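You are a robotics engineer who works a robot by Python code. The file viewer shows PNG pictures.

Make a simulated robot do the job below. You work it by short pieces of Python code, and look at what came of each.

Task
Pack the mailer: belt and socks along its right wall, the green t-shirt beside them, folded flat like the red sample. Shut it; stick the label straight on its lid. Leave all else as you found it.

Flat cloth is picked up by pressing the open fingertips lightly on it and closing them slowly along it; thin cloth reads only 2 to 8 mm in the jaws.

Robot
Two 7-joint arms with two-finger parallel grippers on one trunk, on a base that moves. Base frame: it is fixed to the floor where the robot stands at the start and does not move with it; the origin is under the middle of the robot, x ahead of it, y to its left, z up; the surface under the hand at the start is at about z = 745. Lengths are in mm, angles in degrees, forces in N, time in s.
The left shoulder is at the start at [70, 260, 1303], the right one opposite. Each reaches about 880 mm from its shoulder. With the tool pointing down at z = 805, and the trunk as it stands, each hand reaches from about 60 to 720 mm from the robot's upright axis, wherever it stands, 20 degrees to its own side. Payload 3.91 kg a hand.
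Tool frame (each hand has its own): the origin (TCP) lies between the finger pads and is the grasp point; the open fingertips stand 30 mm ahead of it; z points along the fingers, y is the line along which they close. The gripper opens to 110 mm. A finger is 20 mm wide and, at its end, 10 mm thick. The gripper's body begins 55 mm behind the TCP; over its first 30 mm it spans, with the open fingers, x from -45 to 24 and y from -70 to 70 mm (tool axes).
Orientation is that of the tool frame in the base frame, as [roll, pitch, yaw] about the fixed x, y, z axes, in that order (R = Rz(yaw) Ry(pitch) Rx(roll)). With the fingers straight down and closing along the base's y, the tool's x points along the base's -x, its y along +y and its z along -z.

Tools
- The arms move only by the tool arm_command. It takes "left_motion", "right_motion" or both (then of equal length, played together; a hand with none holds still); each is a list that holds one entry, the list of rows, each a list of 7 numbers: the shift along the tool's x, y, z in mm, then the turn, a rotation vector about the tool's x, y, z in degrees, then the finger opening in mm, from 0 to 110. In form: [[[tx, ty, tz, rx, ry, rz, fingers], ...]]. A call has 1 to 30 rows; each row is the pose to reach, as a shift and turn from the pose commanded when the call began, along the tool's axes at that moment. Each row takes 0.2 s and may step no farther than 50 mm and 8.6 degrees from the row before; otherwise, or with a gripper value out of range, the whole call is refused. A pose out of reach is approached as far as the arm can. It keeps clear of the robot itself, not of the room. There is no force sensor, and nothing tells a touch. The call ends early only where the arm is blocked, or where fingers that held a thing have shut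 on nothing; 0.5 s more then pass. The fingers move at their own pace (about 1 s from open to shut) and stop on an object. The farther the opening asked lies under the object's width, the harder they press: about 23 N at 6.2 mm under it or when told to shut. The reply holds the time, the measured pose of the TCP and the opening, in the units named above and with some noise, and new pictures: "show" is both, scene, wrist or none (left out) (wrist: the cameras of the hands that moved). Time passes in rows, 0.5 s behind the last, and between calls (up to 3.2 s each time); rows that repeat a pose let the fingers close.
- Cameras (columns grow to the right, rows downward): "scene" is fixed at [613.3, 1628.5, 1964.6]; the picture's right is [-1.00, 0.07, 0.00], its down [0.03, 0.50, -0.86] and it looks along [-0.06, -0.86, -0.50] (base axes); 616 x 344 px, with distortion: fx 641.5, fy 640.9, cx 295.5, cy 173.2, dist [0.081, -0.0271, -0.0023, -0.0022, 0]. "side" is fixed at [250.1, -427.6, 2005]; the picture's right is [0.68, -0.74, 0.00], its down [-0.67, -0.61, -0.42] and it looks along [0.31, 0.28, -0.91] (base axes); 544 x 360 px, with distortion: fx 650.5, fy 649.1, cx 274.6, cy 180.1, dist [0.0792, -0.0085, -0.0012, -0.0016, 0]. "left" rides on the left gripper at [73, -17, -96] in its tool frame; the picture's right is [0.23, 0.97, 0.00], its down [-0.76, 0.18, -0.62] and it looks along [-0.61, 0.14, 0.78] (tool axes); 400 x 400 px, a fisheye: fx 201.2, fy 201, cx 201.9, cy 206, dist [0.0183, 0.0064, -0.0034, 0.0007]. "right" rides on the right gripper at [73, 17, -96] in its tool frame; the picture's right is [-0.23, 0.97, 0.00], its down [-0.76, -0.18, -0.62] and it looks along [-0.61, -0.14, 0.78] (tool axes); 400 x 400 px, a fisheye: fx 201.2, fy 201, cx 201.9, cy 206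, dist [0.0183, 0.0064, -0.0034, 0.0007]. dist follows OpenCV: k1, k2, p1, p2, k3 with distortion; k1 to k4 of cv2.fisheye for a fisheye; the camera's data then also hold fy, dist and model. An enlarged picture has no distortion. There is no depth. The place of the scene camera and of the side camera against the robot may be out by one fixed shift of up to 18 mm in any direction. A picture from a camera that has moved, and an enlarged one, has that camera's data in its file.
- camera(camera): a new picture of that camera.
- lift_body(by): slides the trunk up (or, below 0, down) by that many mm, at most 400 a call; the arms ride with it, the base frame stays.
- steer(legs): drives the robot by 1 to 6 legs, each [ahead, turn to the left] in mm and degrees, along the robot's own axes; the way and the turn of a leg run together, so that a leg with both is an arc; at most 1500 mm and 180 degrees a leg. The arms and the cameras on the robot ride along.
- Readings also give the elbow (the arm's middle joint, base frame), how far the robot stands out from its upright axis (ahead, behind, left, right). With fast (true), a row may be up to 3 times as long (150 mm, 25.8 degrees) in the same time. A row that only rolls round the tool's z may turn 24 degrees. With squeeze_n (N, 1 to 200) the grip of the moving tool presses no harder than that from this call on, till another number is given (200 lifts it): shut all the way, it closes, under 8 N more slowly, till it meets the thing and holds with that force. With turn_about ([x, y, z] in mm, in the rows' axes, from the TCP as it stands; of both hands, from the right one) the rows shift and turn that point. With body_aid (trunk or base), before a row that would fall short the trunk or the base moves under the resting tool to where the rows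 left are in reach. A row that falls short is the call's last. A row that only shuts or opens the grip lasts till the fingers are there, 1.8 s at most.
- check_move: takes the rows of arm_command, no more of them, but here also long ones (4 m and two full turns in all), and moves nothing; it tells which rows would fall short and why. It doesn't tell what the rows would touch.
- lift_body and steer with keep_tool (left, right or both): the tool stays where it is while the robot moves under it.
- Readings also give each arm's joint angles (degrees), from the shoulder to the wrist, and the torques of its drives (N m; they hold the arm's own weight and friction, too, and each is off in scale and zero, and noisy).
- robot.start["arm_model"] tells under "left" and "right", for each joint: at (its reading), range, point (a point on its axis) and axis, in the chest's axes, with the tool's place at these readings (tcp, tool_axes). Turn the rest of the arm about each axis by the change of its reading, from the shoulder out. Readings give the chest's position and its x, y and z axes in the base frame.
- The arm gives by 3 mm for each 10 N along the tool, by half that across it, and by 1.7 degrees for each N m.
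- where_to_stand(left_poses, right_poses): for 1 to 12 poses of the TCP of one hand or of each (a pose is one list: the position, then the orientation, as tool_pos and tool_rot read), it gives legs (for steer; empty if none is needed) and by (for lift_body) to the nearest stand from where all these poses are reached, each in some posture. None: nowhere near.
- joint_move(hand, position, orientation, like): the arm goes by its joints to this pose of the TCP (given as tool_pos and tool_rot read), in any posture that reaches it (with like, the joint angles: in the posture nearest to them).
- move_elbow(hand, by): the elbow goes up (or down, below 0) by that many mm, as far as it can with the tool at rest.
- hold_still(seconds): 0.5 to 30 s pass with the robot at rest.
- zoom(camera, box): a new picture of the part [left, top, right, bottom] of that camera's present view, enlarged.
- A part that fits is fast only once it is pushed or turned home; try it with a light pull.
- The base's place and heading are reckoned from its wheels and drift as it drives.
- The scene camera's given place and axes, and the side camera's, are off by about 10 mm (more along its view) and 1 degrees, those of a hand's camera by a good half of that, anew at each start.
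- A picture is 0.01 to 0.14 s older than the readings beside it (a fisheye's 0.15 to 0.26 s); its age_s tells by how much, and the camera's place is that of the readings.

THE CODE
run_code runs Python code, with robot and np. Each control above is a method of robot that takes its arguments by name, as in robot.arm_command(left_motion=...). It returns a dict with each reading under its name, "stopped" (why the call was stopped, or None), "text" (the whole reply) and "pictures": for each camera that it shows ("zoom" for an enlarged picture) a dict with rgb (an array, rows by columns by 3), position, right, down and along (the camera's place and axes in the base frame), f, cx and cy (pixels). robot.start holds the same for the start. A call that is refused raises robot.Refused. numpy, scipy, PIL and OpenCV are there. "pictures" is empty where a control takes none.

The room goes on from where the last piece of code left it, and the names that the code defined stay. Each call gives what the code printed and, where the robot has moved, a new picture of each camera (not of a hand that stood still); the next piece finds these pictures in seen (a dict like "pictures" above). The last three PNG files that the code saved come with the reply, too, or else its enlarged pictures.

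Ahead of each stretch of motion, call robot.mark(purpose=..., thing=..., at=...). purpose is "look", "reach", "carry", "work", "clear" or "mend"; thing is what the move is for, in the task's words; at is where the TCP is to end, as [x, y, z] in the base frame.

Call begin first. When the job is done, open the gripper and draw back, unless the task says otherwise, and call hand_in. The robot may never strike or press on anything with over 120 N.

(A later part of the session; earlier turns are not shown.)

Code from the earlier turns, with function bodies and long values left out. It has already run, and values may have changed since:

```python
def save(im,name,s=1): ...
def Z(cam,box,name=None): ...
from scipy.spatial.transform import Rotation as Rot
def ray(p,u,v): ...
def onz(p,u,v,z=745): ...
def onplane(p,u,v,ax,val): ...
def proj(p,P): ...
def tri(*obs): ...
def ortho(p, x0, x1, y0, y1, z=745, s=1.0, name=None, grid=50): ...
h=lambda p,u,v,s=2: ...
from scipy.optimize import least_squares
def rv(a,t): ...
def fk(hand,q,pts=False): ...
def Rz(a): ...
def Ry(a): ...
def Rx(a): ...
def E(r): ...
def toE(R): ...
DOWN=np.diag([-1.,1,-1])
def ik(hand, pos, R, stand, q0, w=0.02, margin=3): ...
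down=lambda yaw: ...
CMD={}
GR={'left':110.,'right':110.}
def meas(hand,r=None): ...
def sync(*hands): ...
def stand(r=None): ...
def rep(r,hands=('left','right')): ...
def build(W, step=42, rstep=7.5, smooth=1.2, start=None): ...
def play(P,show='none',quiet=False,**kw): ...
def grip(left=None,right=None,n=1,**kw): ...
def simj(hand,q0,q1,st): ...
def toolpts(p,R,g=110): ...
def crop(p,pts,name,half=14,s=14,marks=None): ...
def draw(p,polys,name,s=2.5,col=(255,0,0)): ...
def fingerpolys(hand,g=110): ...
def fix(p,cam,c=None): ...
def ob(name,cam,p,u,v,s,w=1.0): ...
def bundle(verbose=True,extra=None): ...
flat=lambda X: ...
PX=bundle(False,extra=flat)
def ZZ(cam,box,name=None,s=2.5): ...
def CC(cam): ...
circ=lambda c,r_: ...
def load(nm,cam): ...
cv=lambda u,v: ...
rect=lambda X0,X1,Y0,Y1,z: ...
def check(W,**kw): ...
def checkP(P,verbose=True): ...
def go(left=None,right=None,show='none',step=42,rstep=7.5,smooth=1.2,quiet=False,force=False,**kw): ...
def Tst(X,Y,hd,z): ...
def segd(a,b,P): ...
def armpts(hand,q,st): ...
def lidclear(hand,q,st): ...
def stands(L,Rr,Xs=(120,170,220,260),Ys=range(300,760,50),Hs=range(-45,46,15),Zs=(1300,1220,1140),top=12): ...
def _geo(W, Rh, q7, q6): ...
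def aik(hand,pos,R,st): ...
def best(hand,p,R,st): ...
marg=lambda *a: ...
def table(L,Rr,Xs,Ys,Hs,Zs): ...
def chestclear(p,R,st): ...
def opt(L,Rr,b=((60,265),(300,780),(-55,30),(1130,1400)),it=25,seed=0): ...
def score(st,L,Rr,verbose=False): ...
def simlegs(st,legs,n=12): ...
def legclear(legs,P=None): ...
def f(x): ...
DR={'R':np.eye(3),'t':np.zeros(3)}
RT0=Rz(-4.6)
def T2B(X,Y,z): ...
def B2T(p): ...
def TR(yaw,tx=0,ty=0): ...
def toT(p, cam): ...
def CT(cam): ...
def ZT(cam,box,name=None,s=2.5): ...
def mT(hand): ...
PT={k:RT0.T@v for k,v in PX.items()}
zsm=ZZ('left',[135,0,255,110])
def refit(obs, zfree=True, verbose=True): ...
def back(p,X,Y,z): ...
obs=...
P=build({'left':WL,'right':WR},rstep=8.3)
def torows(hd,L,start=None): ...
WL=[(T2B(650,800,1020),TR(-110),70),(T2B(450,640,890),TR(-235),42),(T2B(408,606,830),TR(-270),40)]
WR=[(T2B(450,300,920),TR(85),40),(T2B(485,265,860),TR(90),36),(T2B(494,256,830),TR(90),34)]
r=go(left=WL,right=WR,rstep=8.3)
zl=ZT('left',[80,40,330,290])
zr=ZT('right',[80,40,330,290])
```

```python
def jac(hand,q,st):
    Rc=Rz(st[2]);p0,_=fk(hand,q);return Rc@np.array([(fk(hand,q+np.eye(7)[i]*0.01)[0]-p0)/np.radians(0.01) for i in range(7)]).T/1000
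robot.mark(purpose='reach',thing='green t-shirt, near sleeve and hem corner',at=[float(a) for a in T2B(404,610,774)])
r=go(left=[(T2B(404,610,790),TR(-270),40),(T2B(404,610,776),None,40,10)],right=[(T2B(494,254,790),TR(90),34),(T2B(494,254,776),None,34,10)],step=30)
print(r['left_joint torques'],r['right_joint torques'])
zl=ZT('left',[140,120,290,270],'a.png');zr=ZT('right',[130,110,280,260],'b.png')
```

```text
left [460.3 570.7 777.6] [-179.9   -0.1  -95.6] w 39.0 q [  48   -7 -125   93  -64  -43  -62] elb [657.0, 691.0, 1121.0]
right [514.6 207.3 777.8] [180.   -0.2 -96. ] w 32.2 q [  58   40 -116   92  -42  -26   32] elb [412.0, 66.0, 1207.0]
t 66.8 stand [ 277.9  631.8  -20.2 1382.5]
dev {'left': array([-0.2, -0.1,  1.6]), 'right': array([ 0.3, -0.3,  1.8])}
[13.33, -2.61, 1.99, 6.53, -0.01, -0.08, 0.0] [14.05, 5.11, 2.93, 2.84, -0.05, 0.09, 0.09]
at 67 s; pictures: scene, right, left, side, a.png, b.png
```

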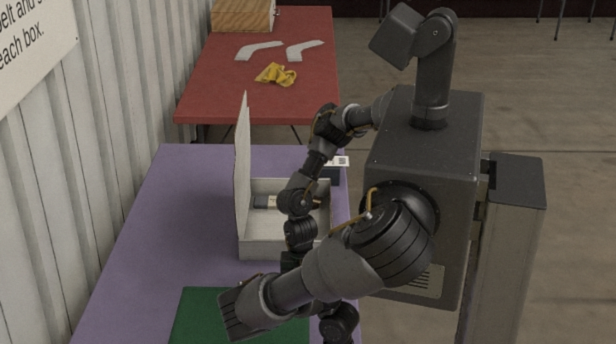

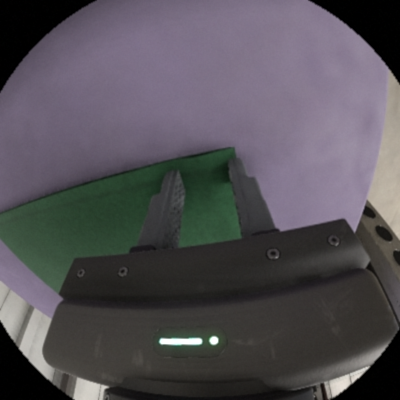

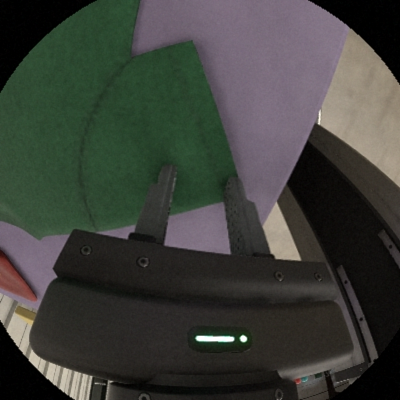

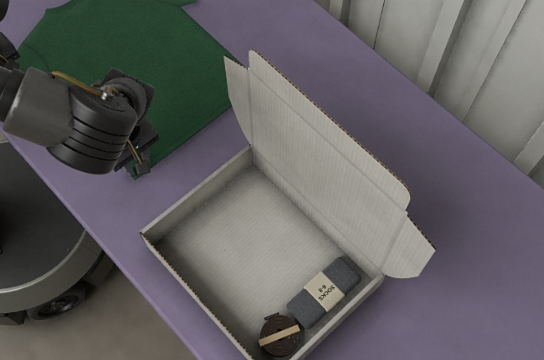

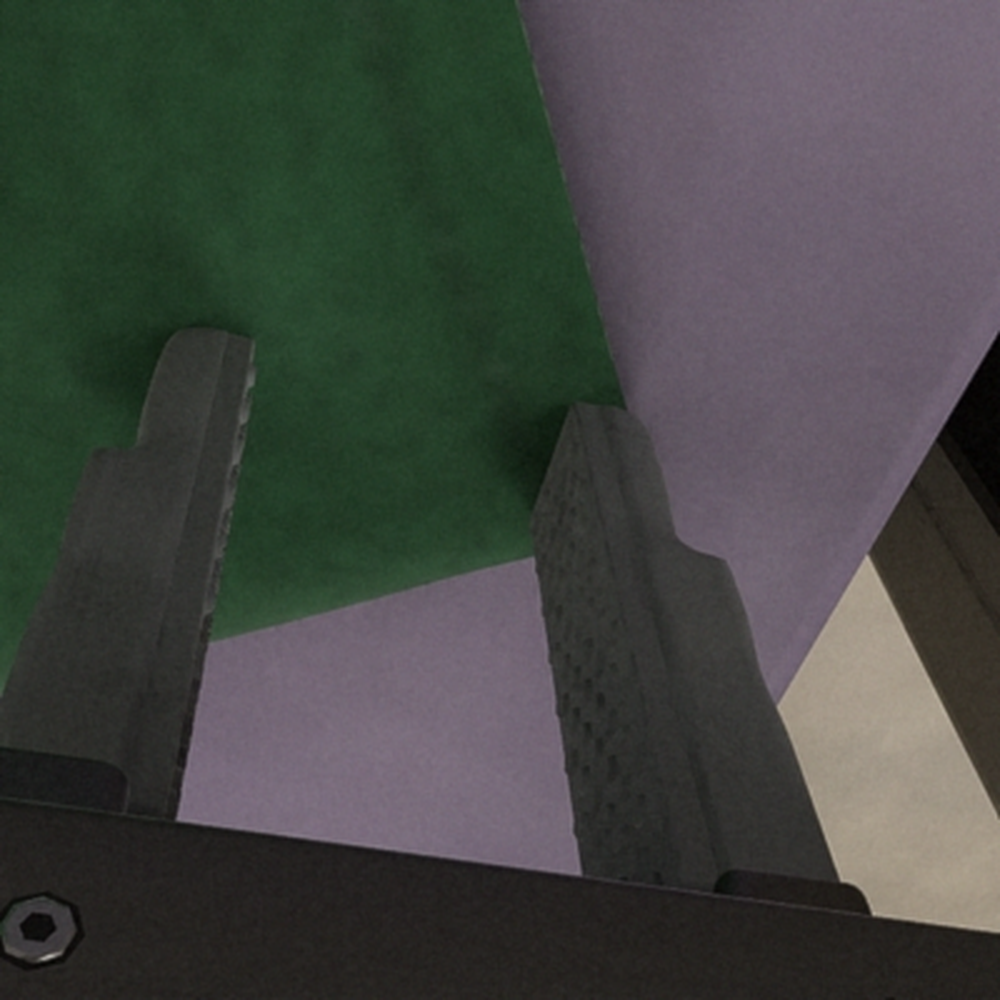

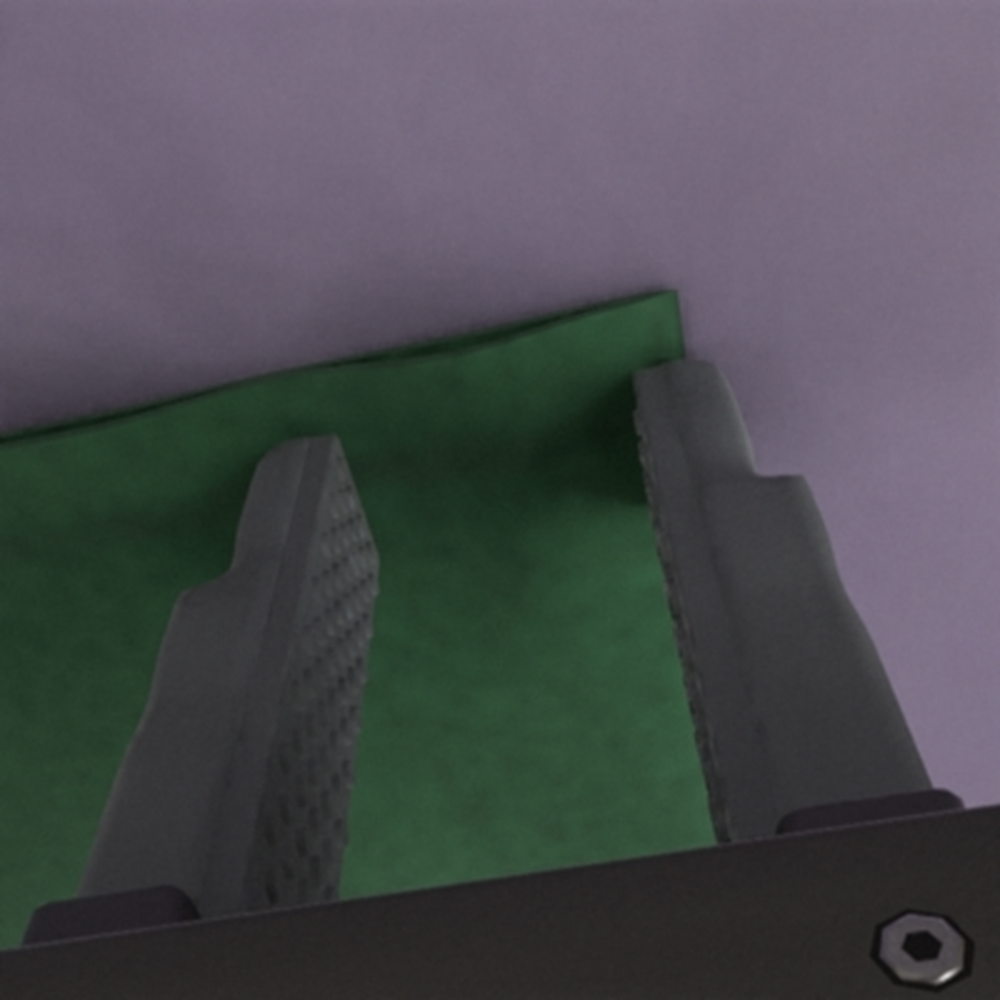

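```python
def pinch(n=7,**shift):
    P={}
    for hd,d in shift.items():
        p,R=CMD[hd];g=GR[hd];d=DR['R']@RT0@np.array(d,float)
        gs=[g+(12-g)*(i+1)/(n-1) for i in range(n-1)]+[0,0,0]
        P[hd]=[(p+d*min(1,(g-x)/(g-4)),R,x) for x in gs]
    return play(P,squeeze_n=200)
robot.mark(purpose='work',thing='green t-shirt, fold the near side in',at=[float(a) for a in T2B(700,610,790)])
r=pinch(6,left=[16,0,0],right=[13,0,0])
zl=ZT('left',[110,80,310,280],'a.png');zr=ZT('right',[100,80,300,280],'b.png')
```

```text
left [475.  568.8 777.6] [179.7  -0.1 -95.9] w 3.8 q [  50   -6 -124   92  -62  -41  -65] elb [667.0, 695.0, 1127.0]
right [526.7 206.5 777.8] [-179.8   -0.1  -95.9] w 4.0 q [  58   39 -116   90  -42  -25   32] elb [419.0, 70.0, 1206.0]
t 68.8 stand [ 277.3  631.9  -20.2 1382.4]
dev {'left': array([-1.4, -0.4,  1.6]), 'right': array([-0.5,  0.2,  1.8])}
at 69 s; pictures: scene, right, left, side, a.png, b.png
```

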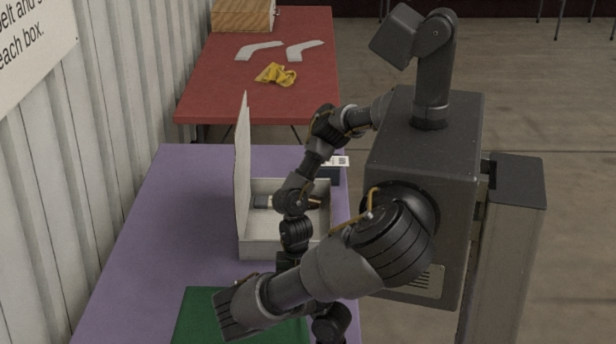

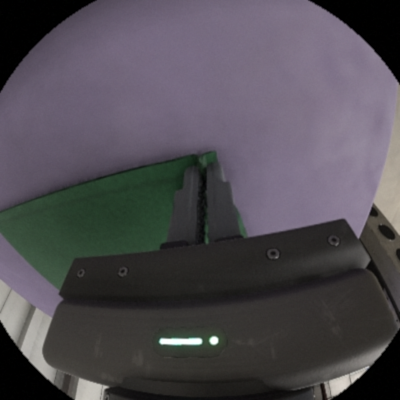

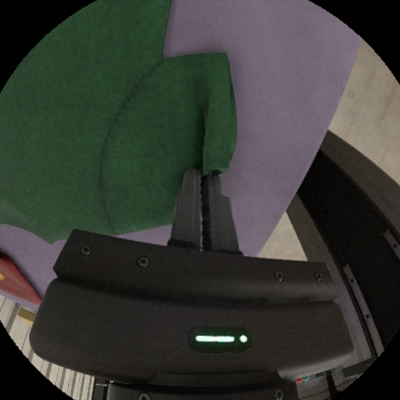

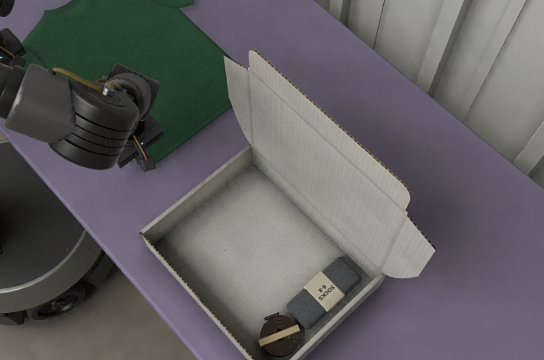

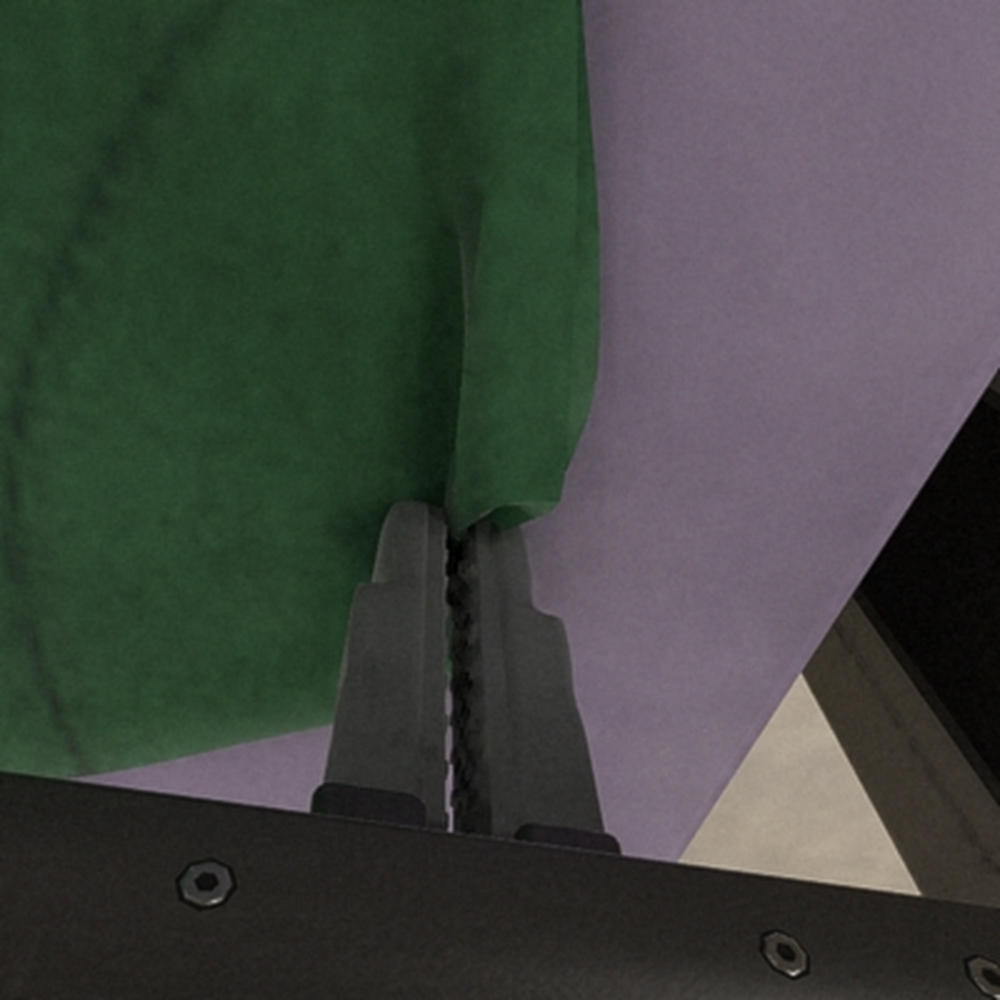

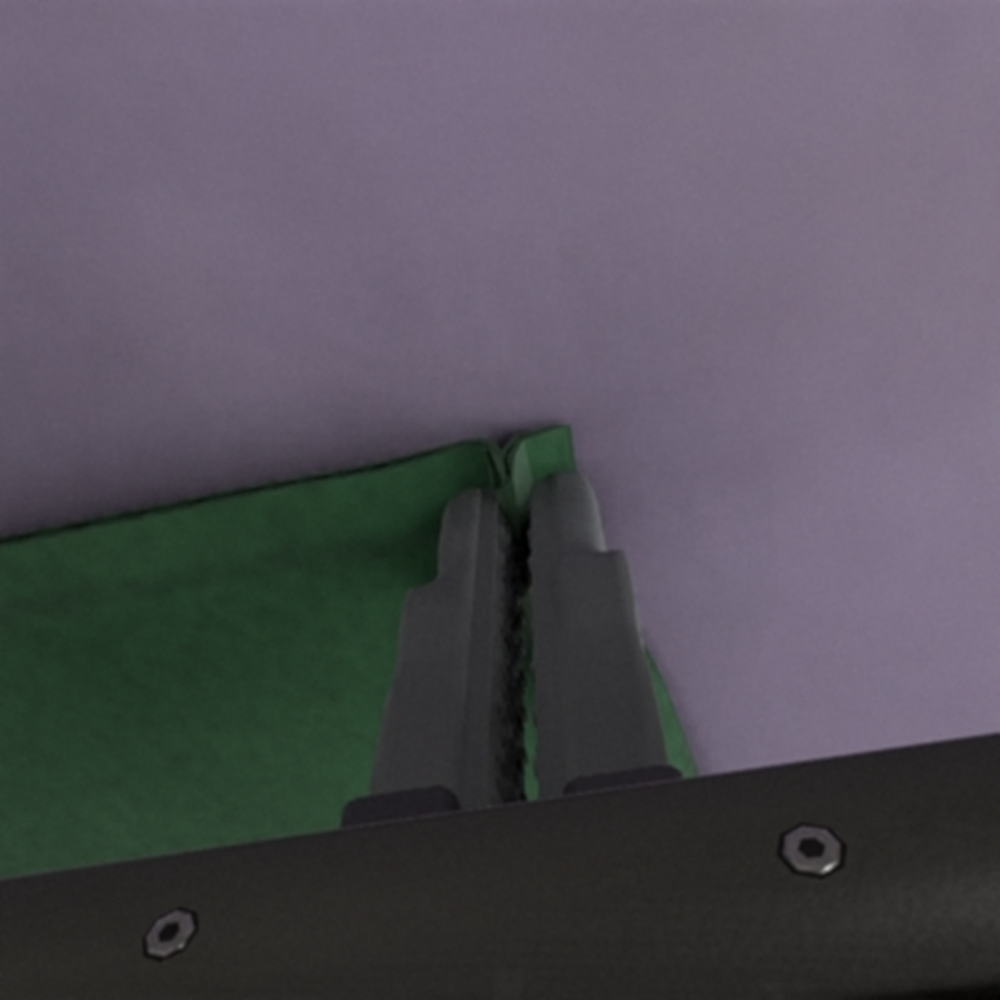

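```python
def tipT(hd): p,R=CMD[hd];return B2T(p+30*R[:,2])
def ease(n):
    t=np.arange(1,n+1)/n;return 0.5*t+0.5*(t-np.sin(2*np.pi*t)/(2*np.pi))
def tp(tip,R,g=0): return (T2B(*tip)-30*R[:,2],R,g)
def arc(hd,end,hgt,Rf,n,s0=0,s1=1,a=None):
    a=tipT(hd) if a is None else a;end=np.array(end,float);L=[]
    for s in s0+(s1-s0)*ease(n):
        th=np.pi*s;c=(1-np.cos(th))/2;c=0.75*c+0.25*s
        p=a+(end-a)*c+[0,0,hgt*np.sin(th)];L.append(tp(p,Rf(s)))
    return L
print(tipT('left'),tipT('right'))
P={'left':arc('left',(684,610,760),108,lambda s:TR(-270,-22*s),18),'right':arc('right',(597,254,758),40,lambda s:TR(90,-18*s),18)}
if checkP(P):
    r=play(P)
    zl=ZT('left',[20,0,380,300],'a.png');zr=ZT('right',[40,20,340,300],'b.png');zs=ZT('side',[0,0,272,200],'c.png')
```

```text
[420. 610. 746.] [507. 254. 746.]
18 rows: every row is in reach
left [749.8 541.1 788.1] [158.3  -0.2 -95.9] w 3.7 q [  60  -10 -128   27  -59   31 -118] elb [696.0, 662.0, 1184.0]
right [625.9 195.9 787.2] [162.1   0.1 -95.5] w 4.0 q [  63   16 -119   48  -63   10   23] elb [533.0, 180.0, 1201.0]
t 72.8 stand [ 278.2  631.3  -20.2 1382.5]
dev {'left': array([-0.4, -0.5,  0.3]), 'right': array([-0.1, -0.4,  0.7])}
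at 74 s; pictures: scene, right, left, side, a.png, b.png, c.png
```

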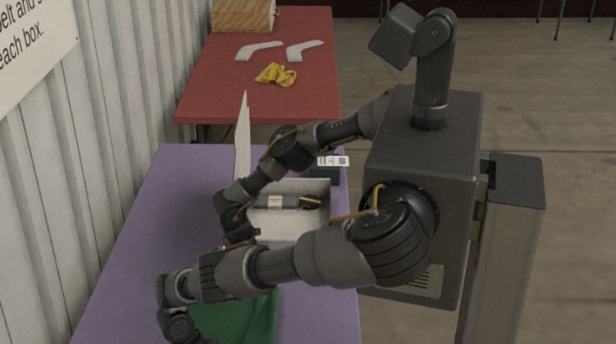

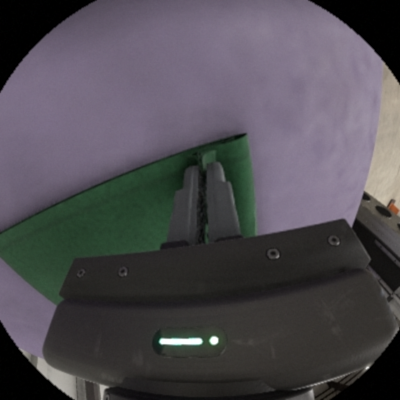

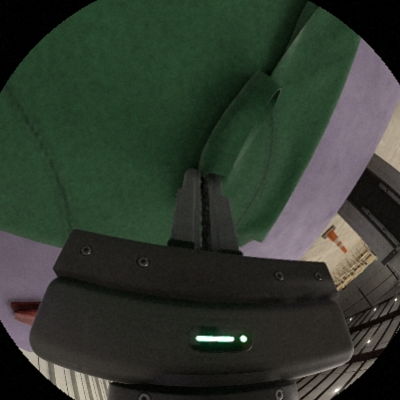

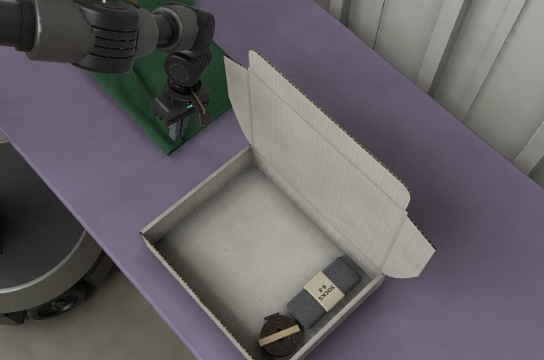

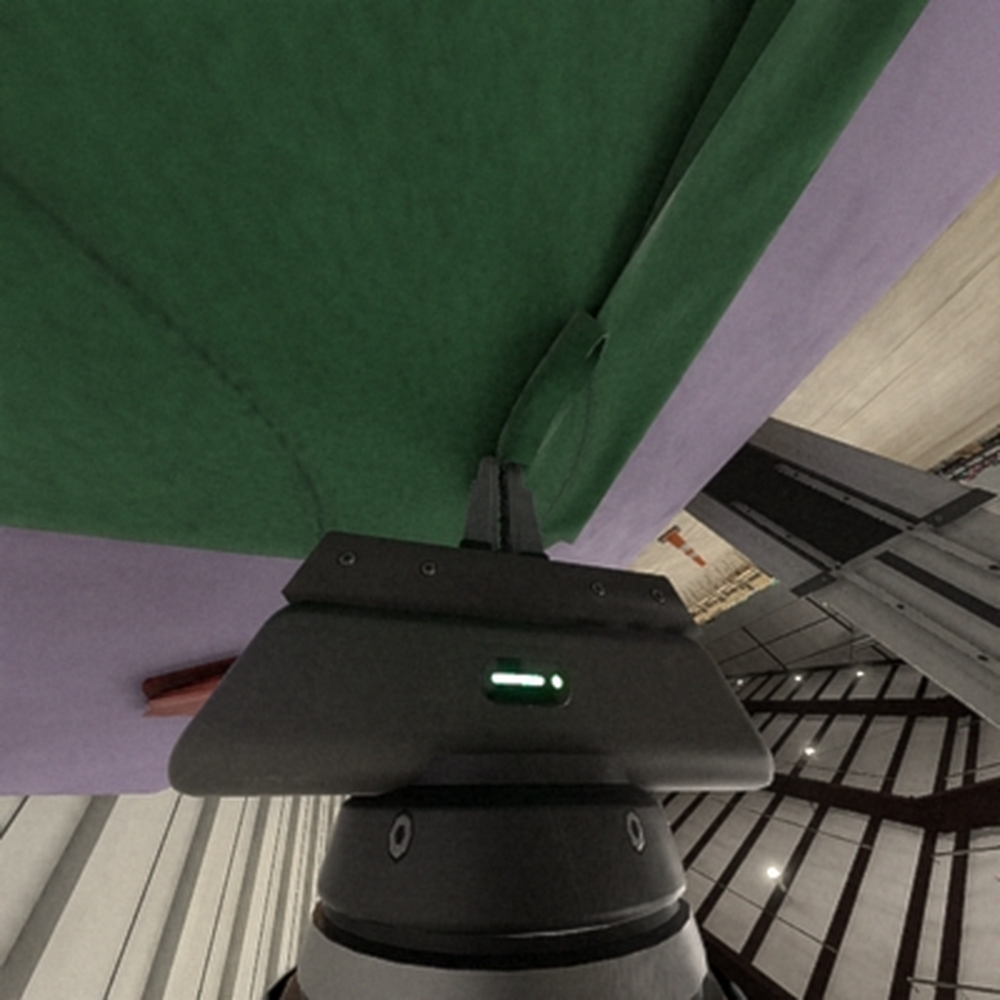

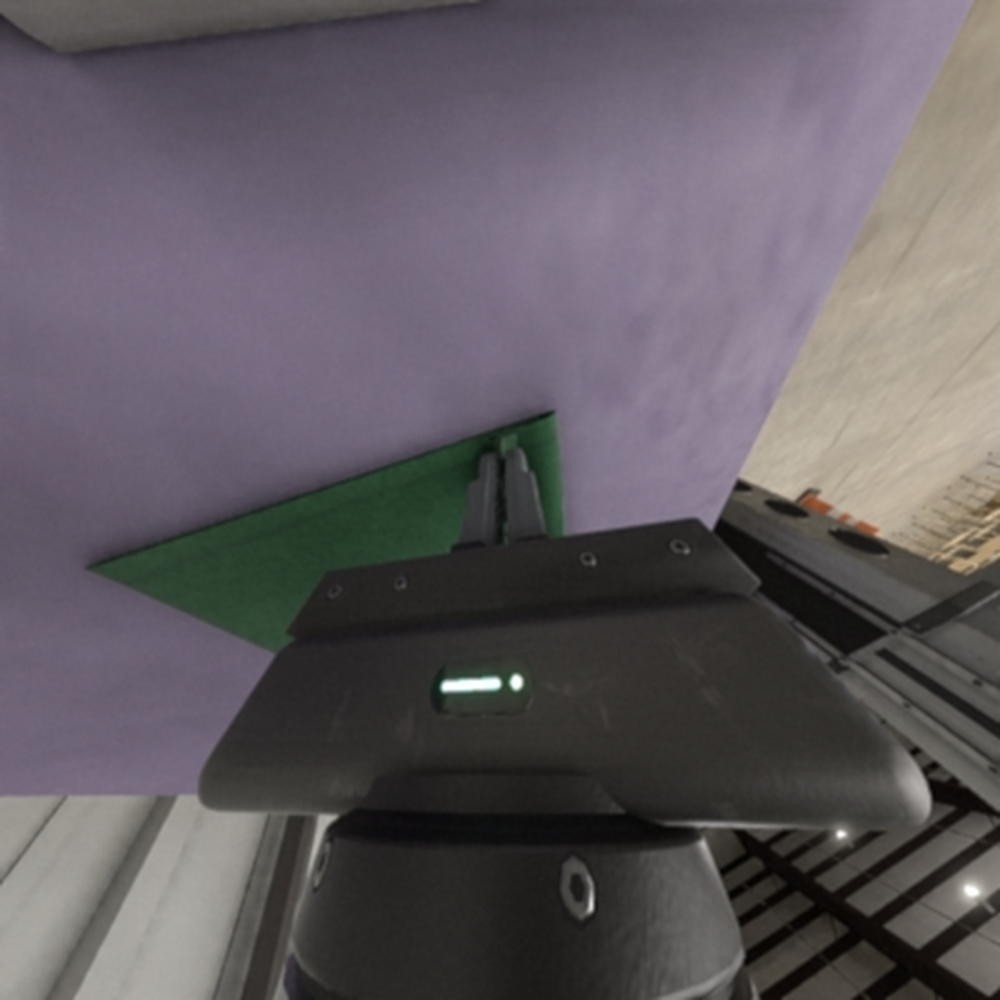

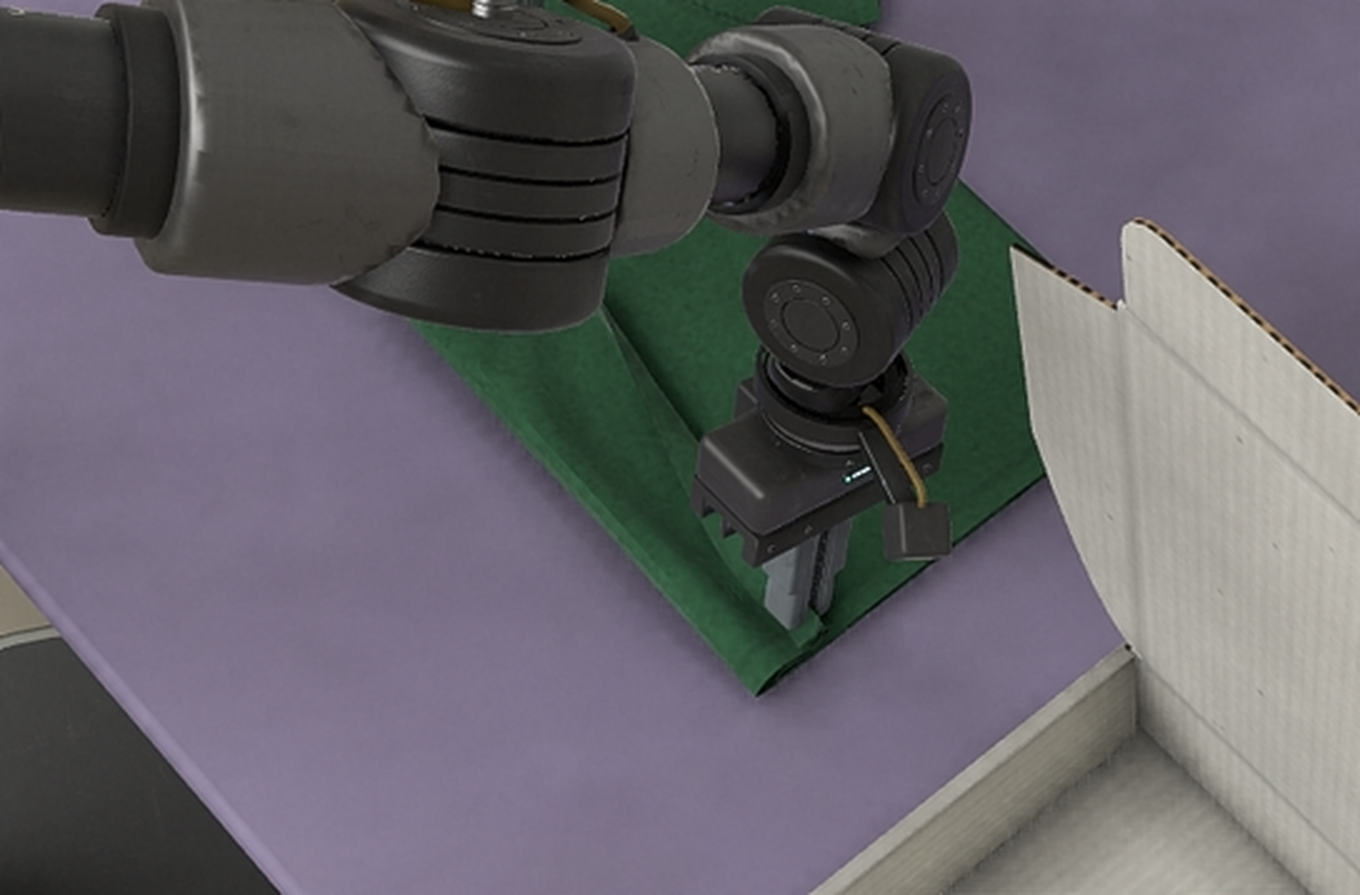

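```python
print([onz(*h(zs,u,v,2.5),z=750) for u,v in((760,693),(600,520),(412,322))],onz(*h(zr,555,412,2.5),z=749),onz(*h(zr,87,568,2.5),z=747))
print([onz(*h(zl,u,v,2.5),z=750) for u,v in((925,5),(750,275),(578,540))])
Lp=CT('left');_=ortho(Lp,500,900,400,780,z=752,s=2.5,name='a.png')
zc=ZT('scene',[170,250,330,344],'b.png')
```

```text
[array([559.6, 234.4, 750. ]), array([562.4, 363.8, 750. ]), array([563.9, 523.2, 750. ])] [555.3 235.6 749. ] [820.2 234.2 747. ]
[array([543.9, 399.1, 750. ]), array([543.6, 478.8, 750. ]), array([543.3, 725.9, 750. ])]
at 77 s; pictures: a.png, b.png
```

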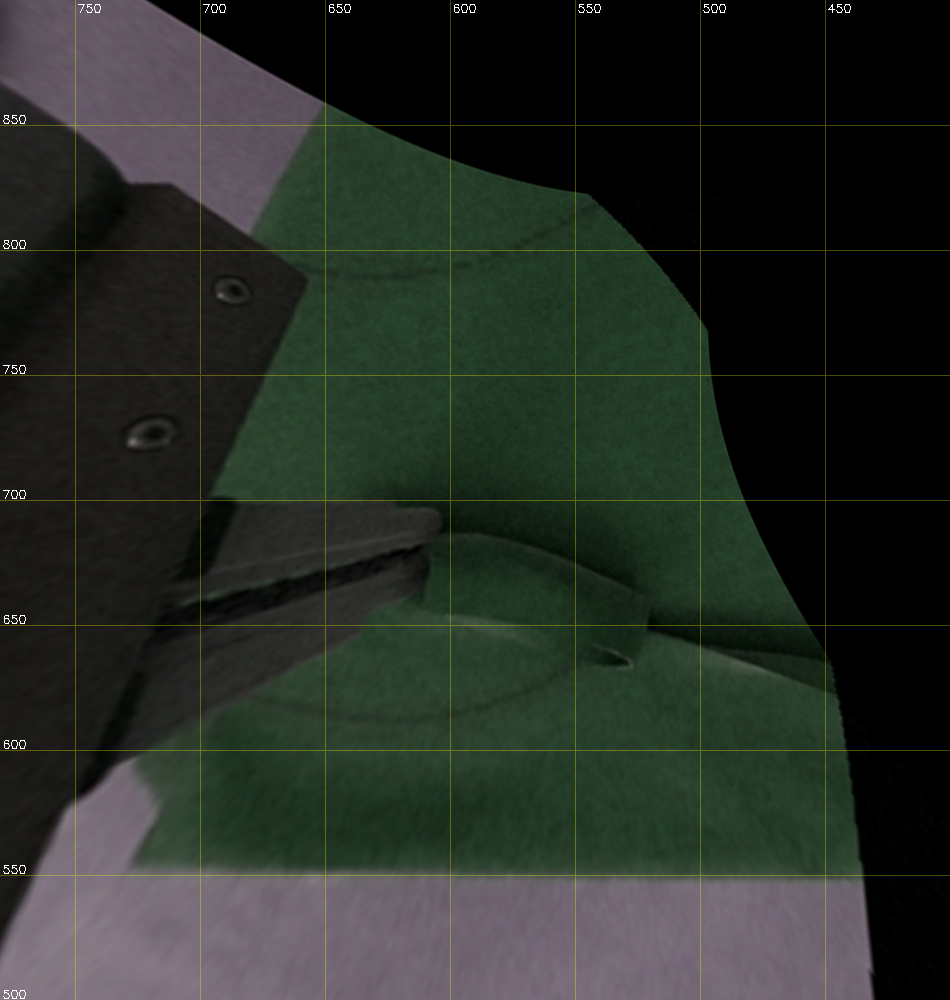

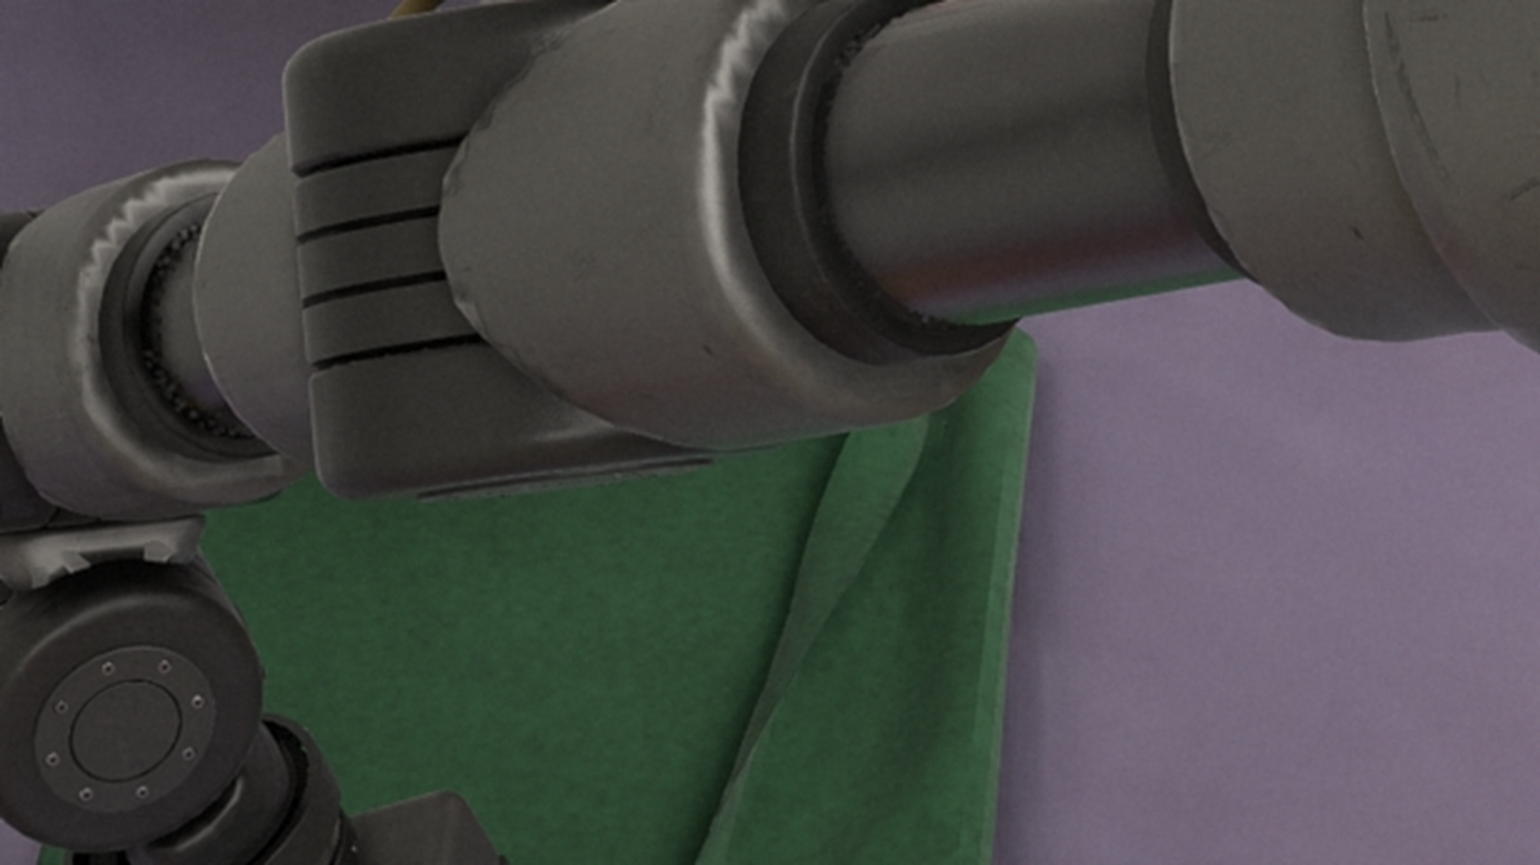

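```python
robot.mark(purpose='clear',thing='green t-shirt, near side',at=[float(a) for a in T2B(745,610,830)])
r=go(left=[tp((690,610,760),TR(-270,-16),24)+(42,3),tp((715,610,757),TR(-270,-5),24)+(12,),tp((748,610,757),TR(-270,0),24)+(12,),tp((762,610,800),TR(-270,0),30)],
     right=[tp((603,254,758),TR(90,-12),24)+(42,3),tp((625,254,756),TR(90,-4),24)+(12,),tp((655,254,756),TR(90,0),24)+(12,),tp((668,256,800),TR(90,0),30)])
Lp=CT('left');Rp_=CT('right')
_=ortho(Lp,500,980,440,780,z=750,s=2.2,name='a.png');_=ortho(Rp_,500,900,180,520,z=750,s=2.5,name='b.png');zc=ZT('scene',[170,250,330,344],'c.png')
```

```text
left [816.6 534.5 830. ] [-180.     0.1  -95.9] w 29.8 q [  69    2 -117   55  -56   -3 -108] elb [755.0, 717.0, 1230.0]
right [687.5 191.5 829.8] [-179.8    0.1  -95.9] w 30.0 q [  69   25 -114   67  -52   -6   30] elb [514.1, 125.0, 1241.0]
t 79.9 stand [ 278.5  631.   -20.2 1381.1]
dev {'left': array([-0.1, -0.4,  0. ]), 'right': array([-0.1, -0.6, -0.2])}
at 80 s; pictures: scene, right, left, side, a.png, b.png, c.png
```

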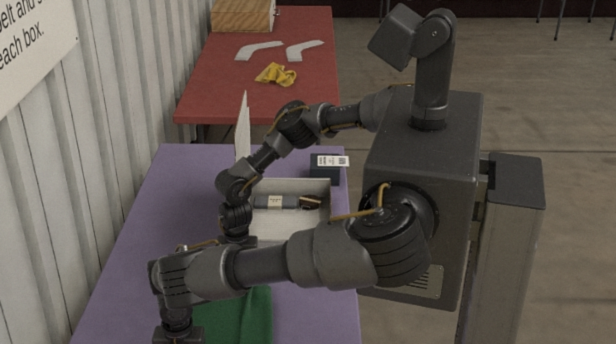

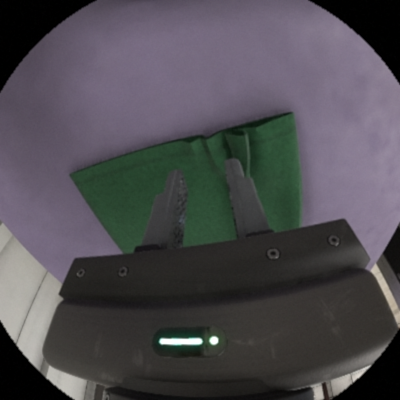

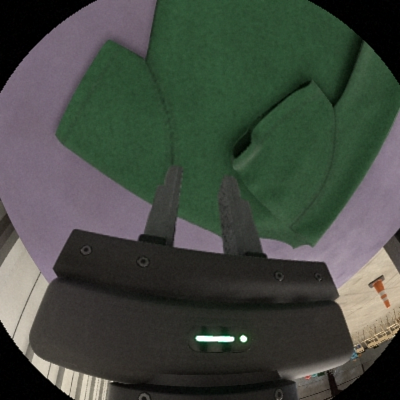

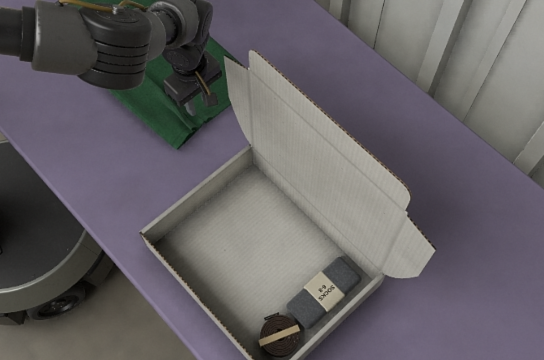

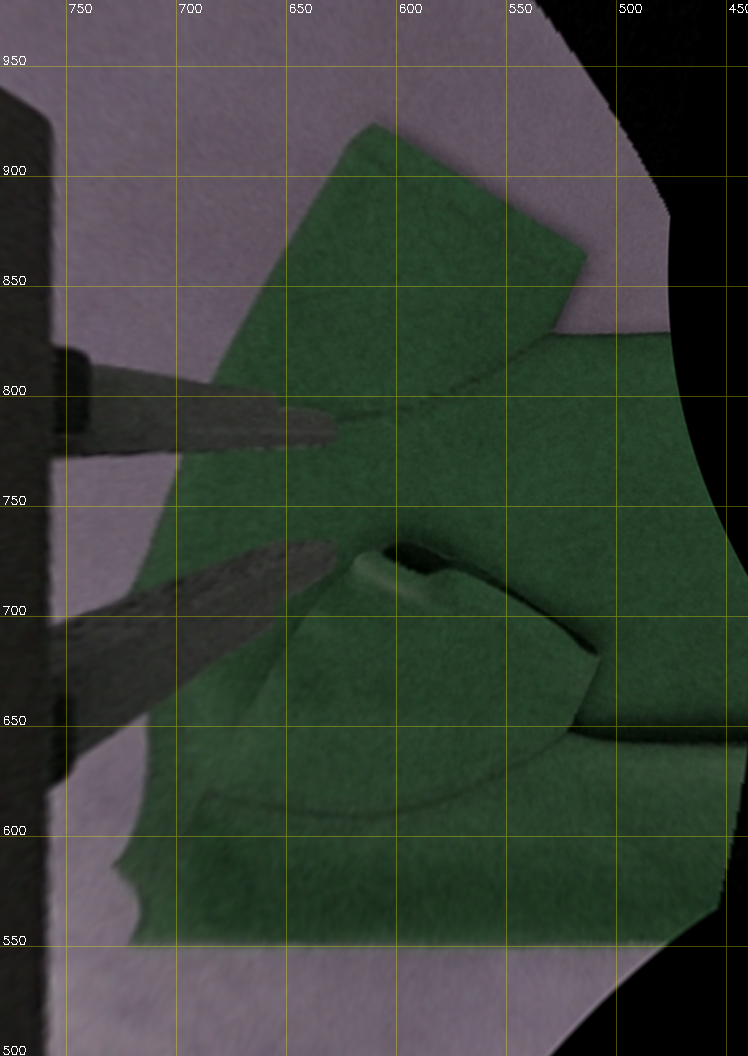

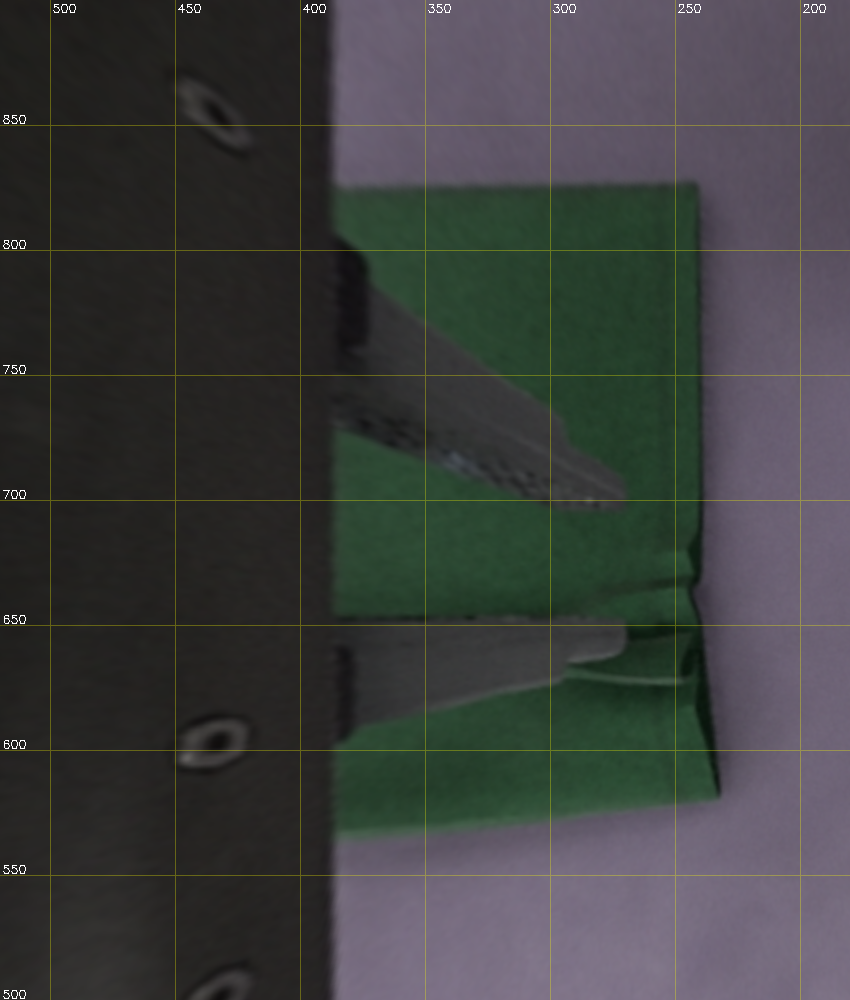

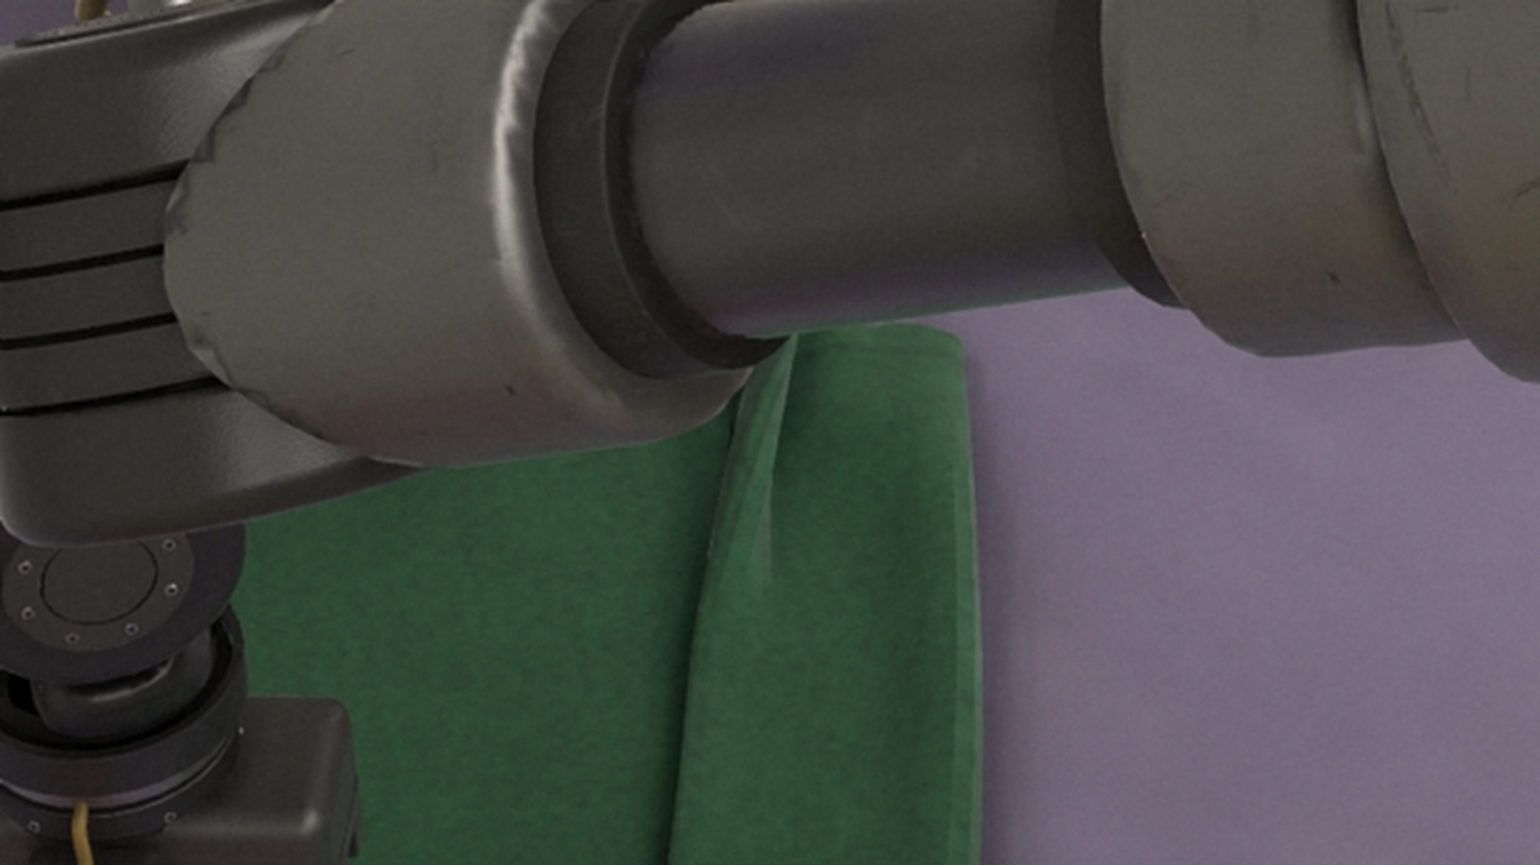

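```python
zr=ZT('right',[175,95,315,235],'a.png');zs=ZT('side',[130,90,230,160],'b.png');zl=ZT('left',[210,60,350,250],'c.png')
```

```text
at 80 s; pictures: a.png, b.png, c.png
```

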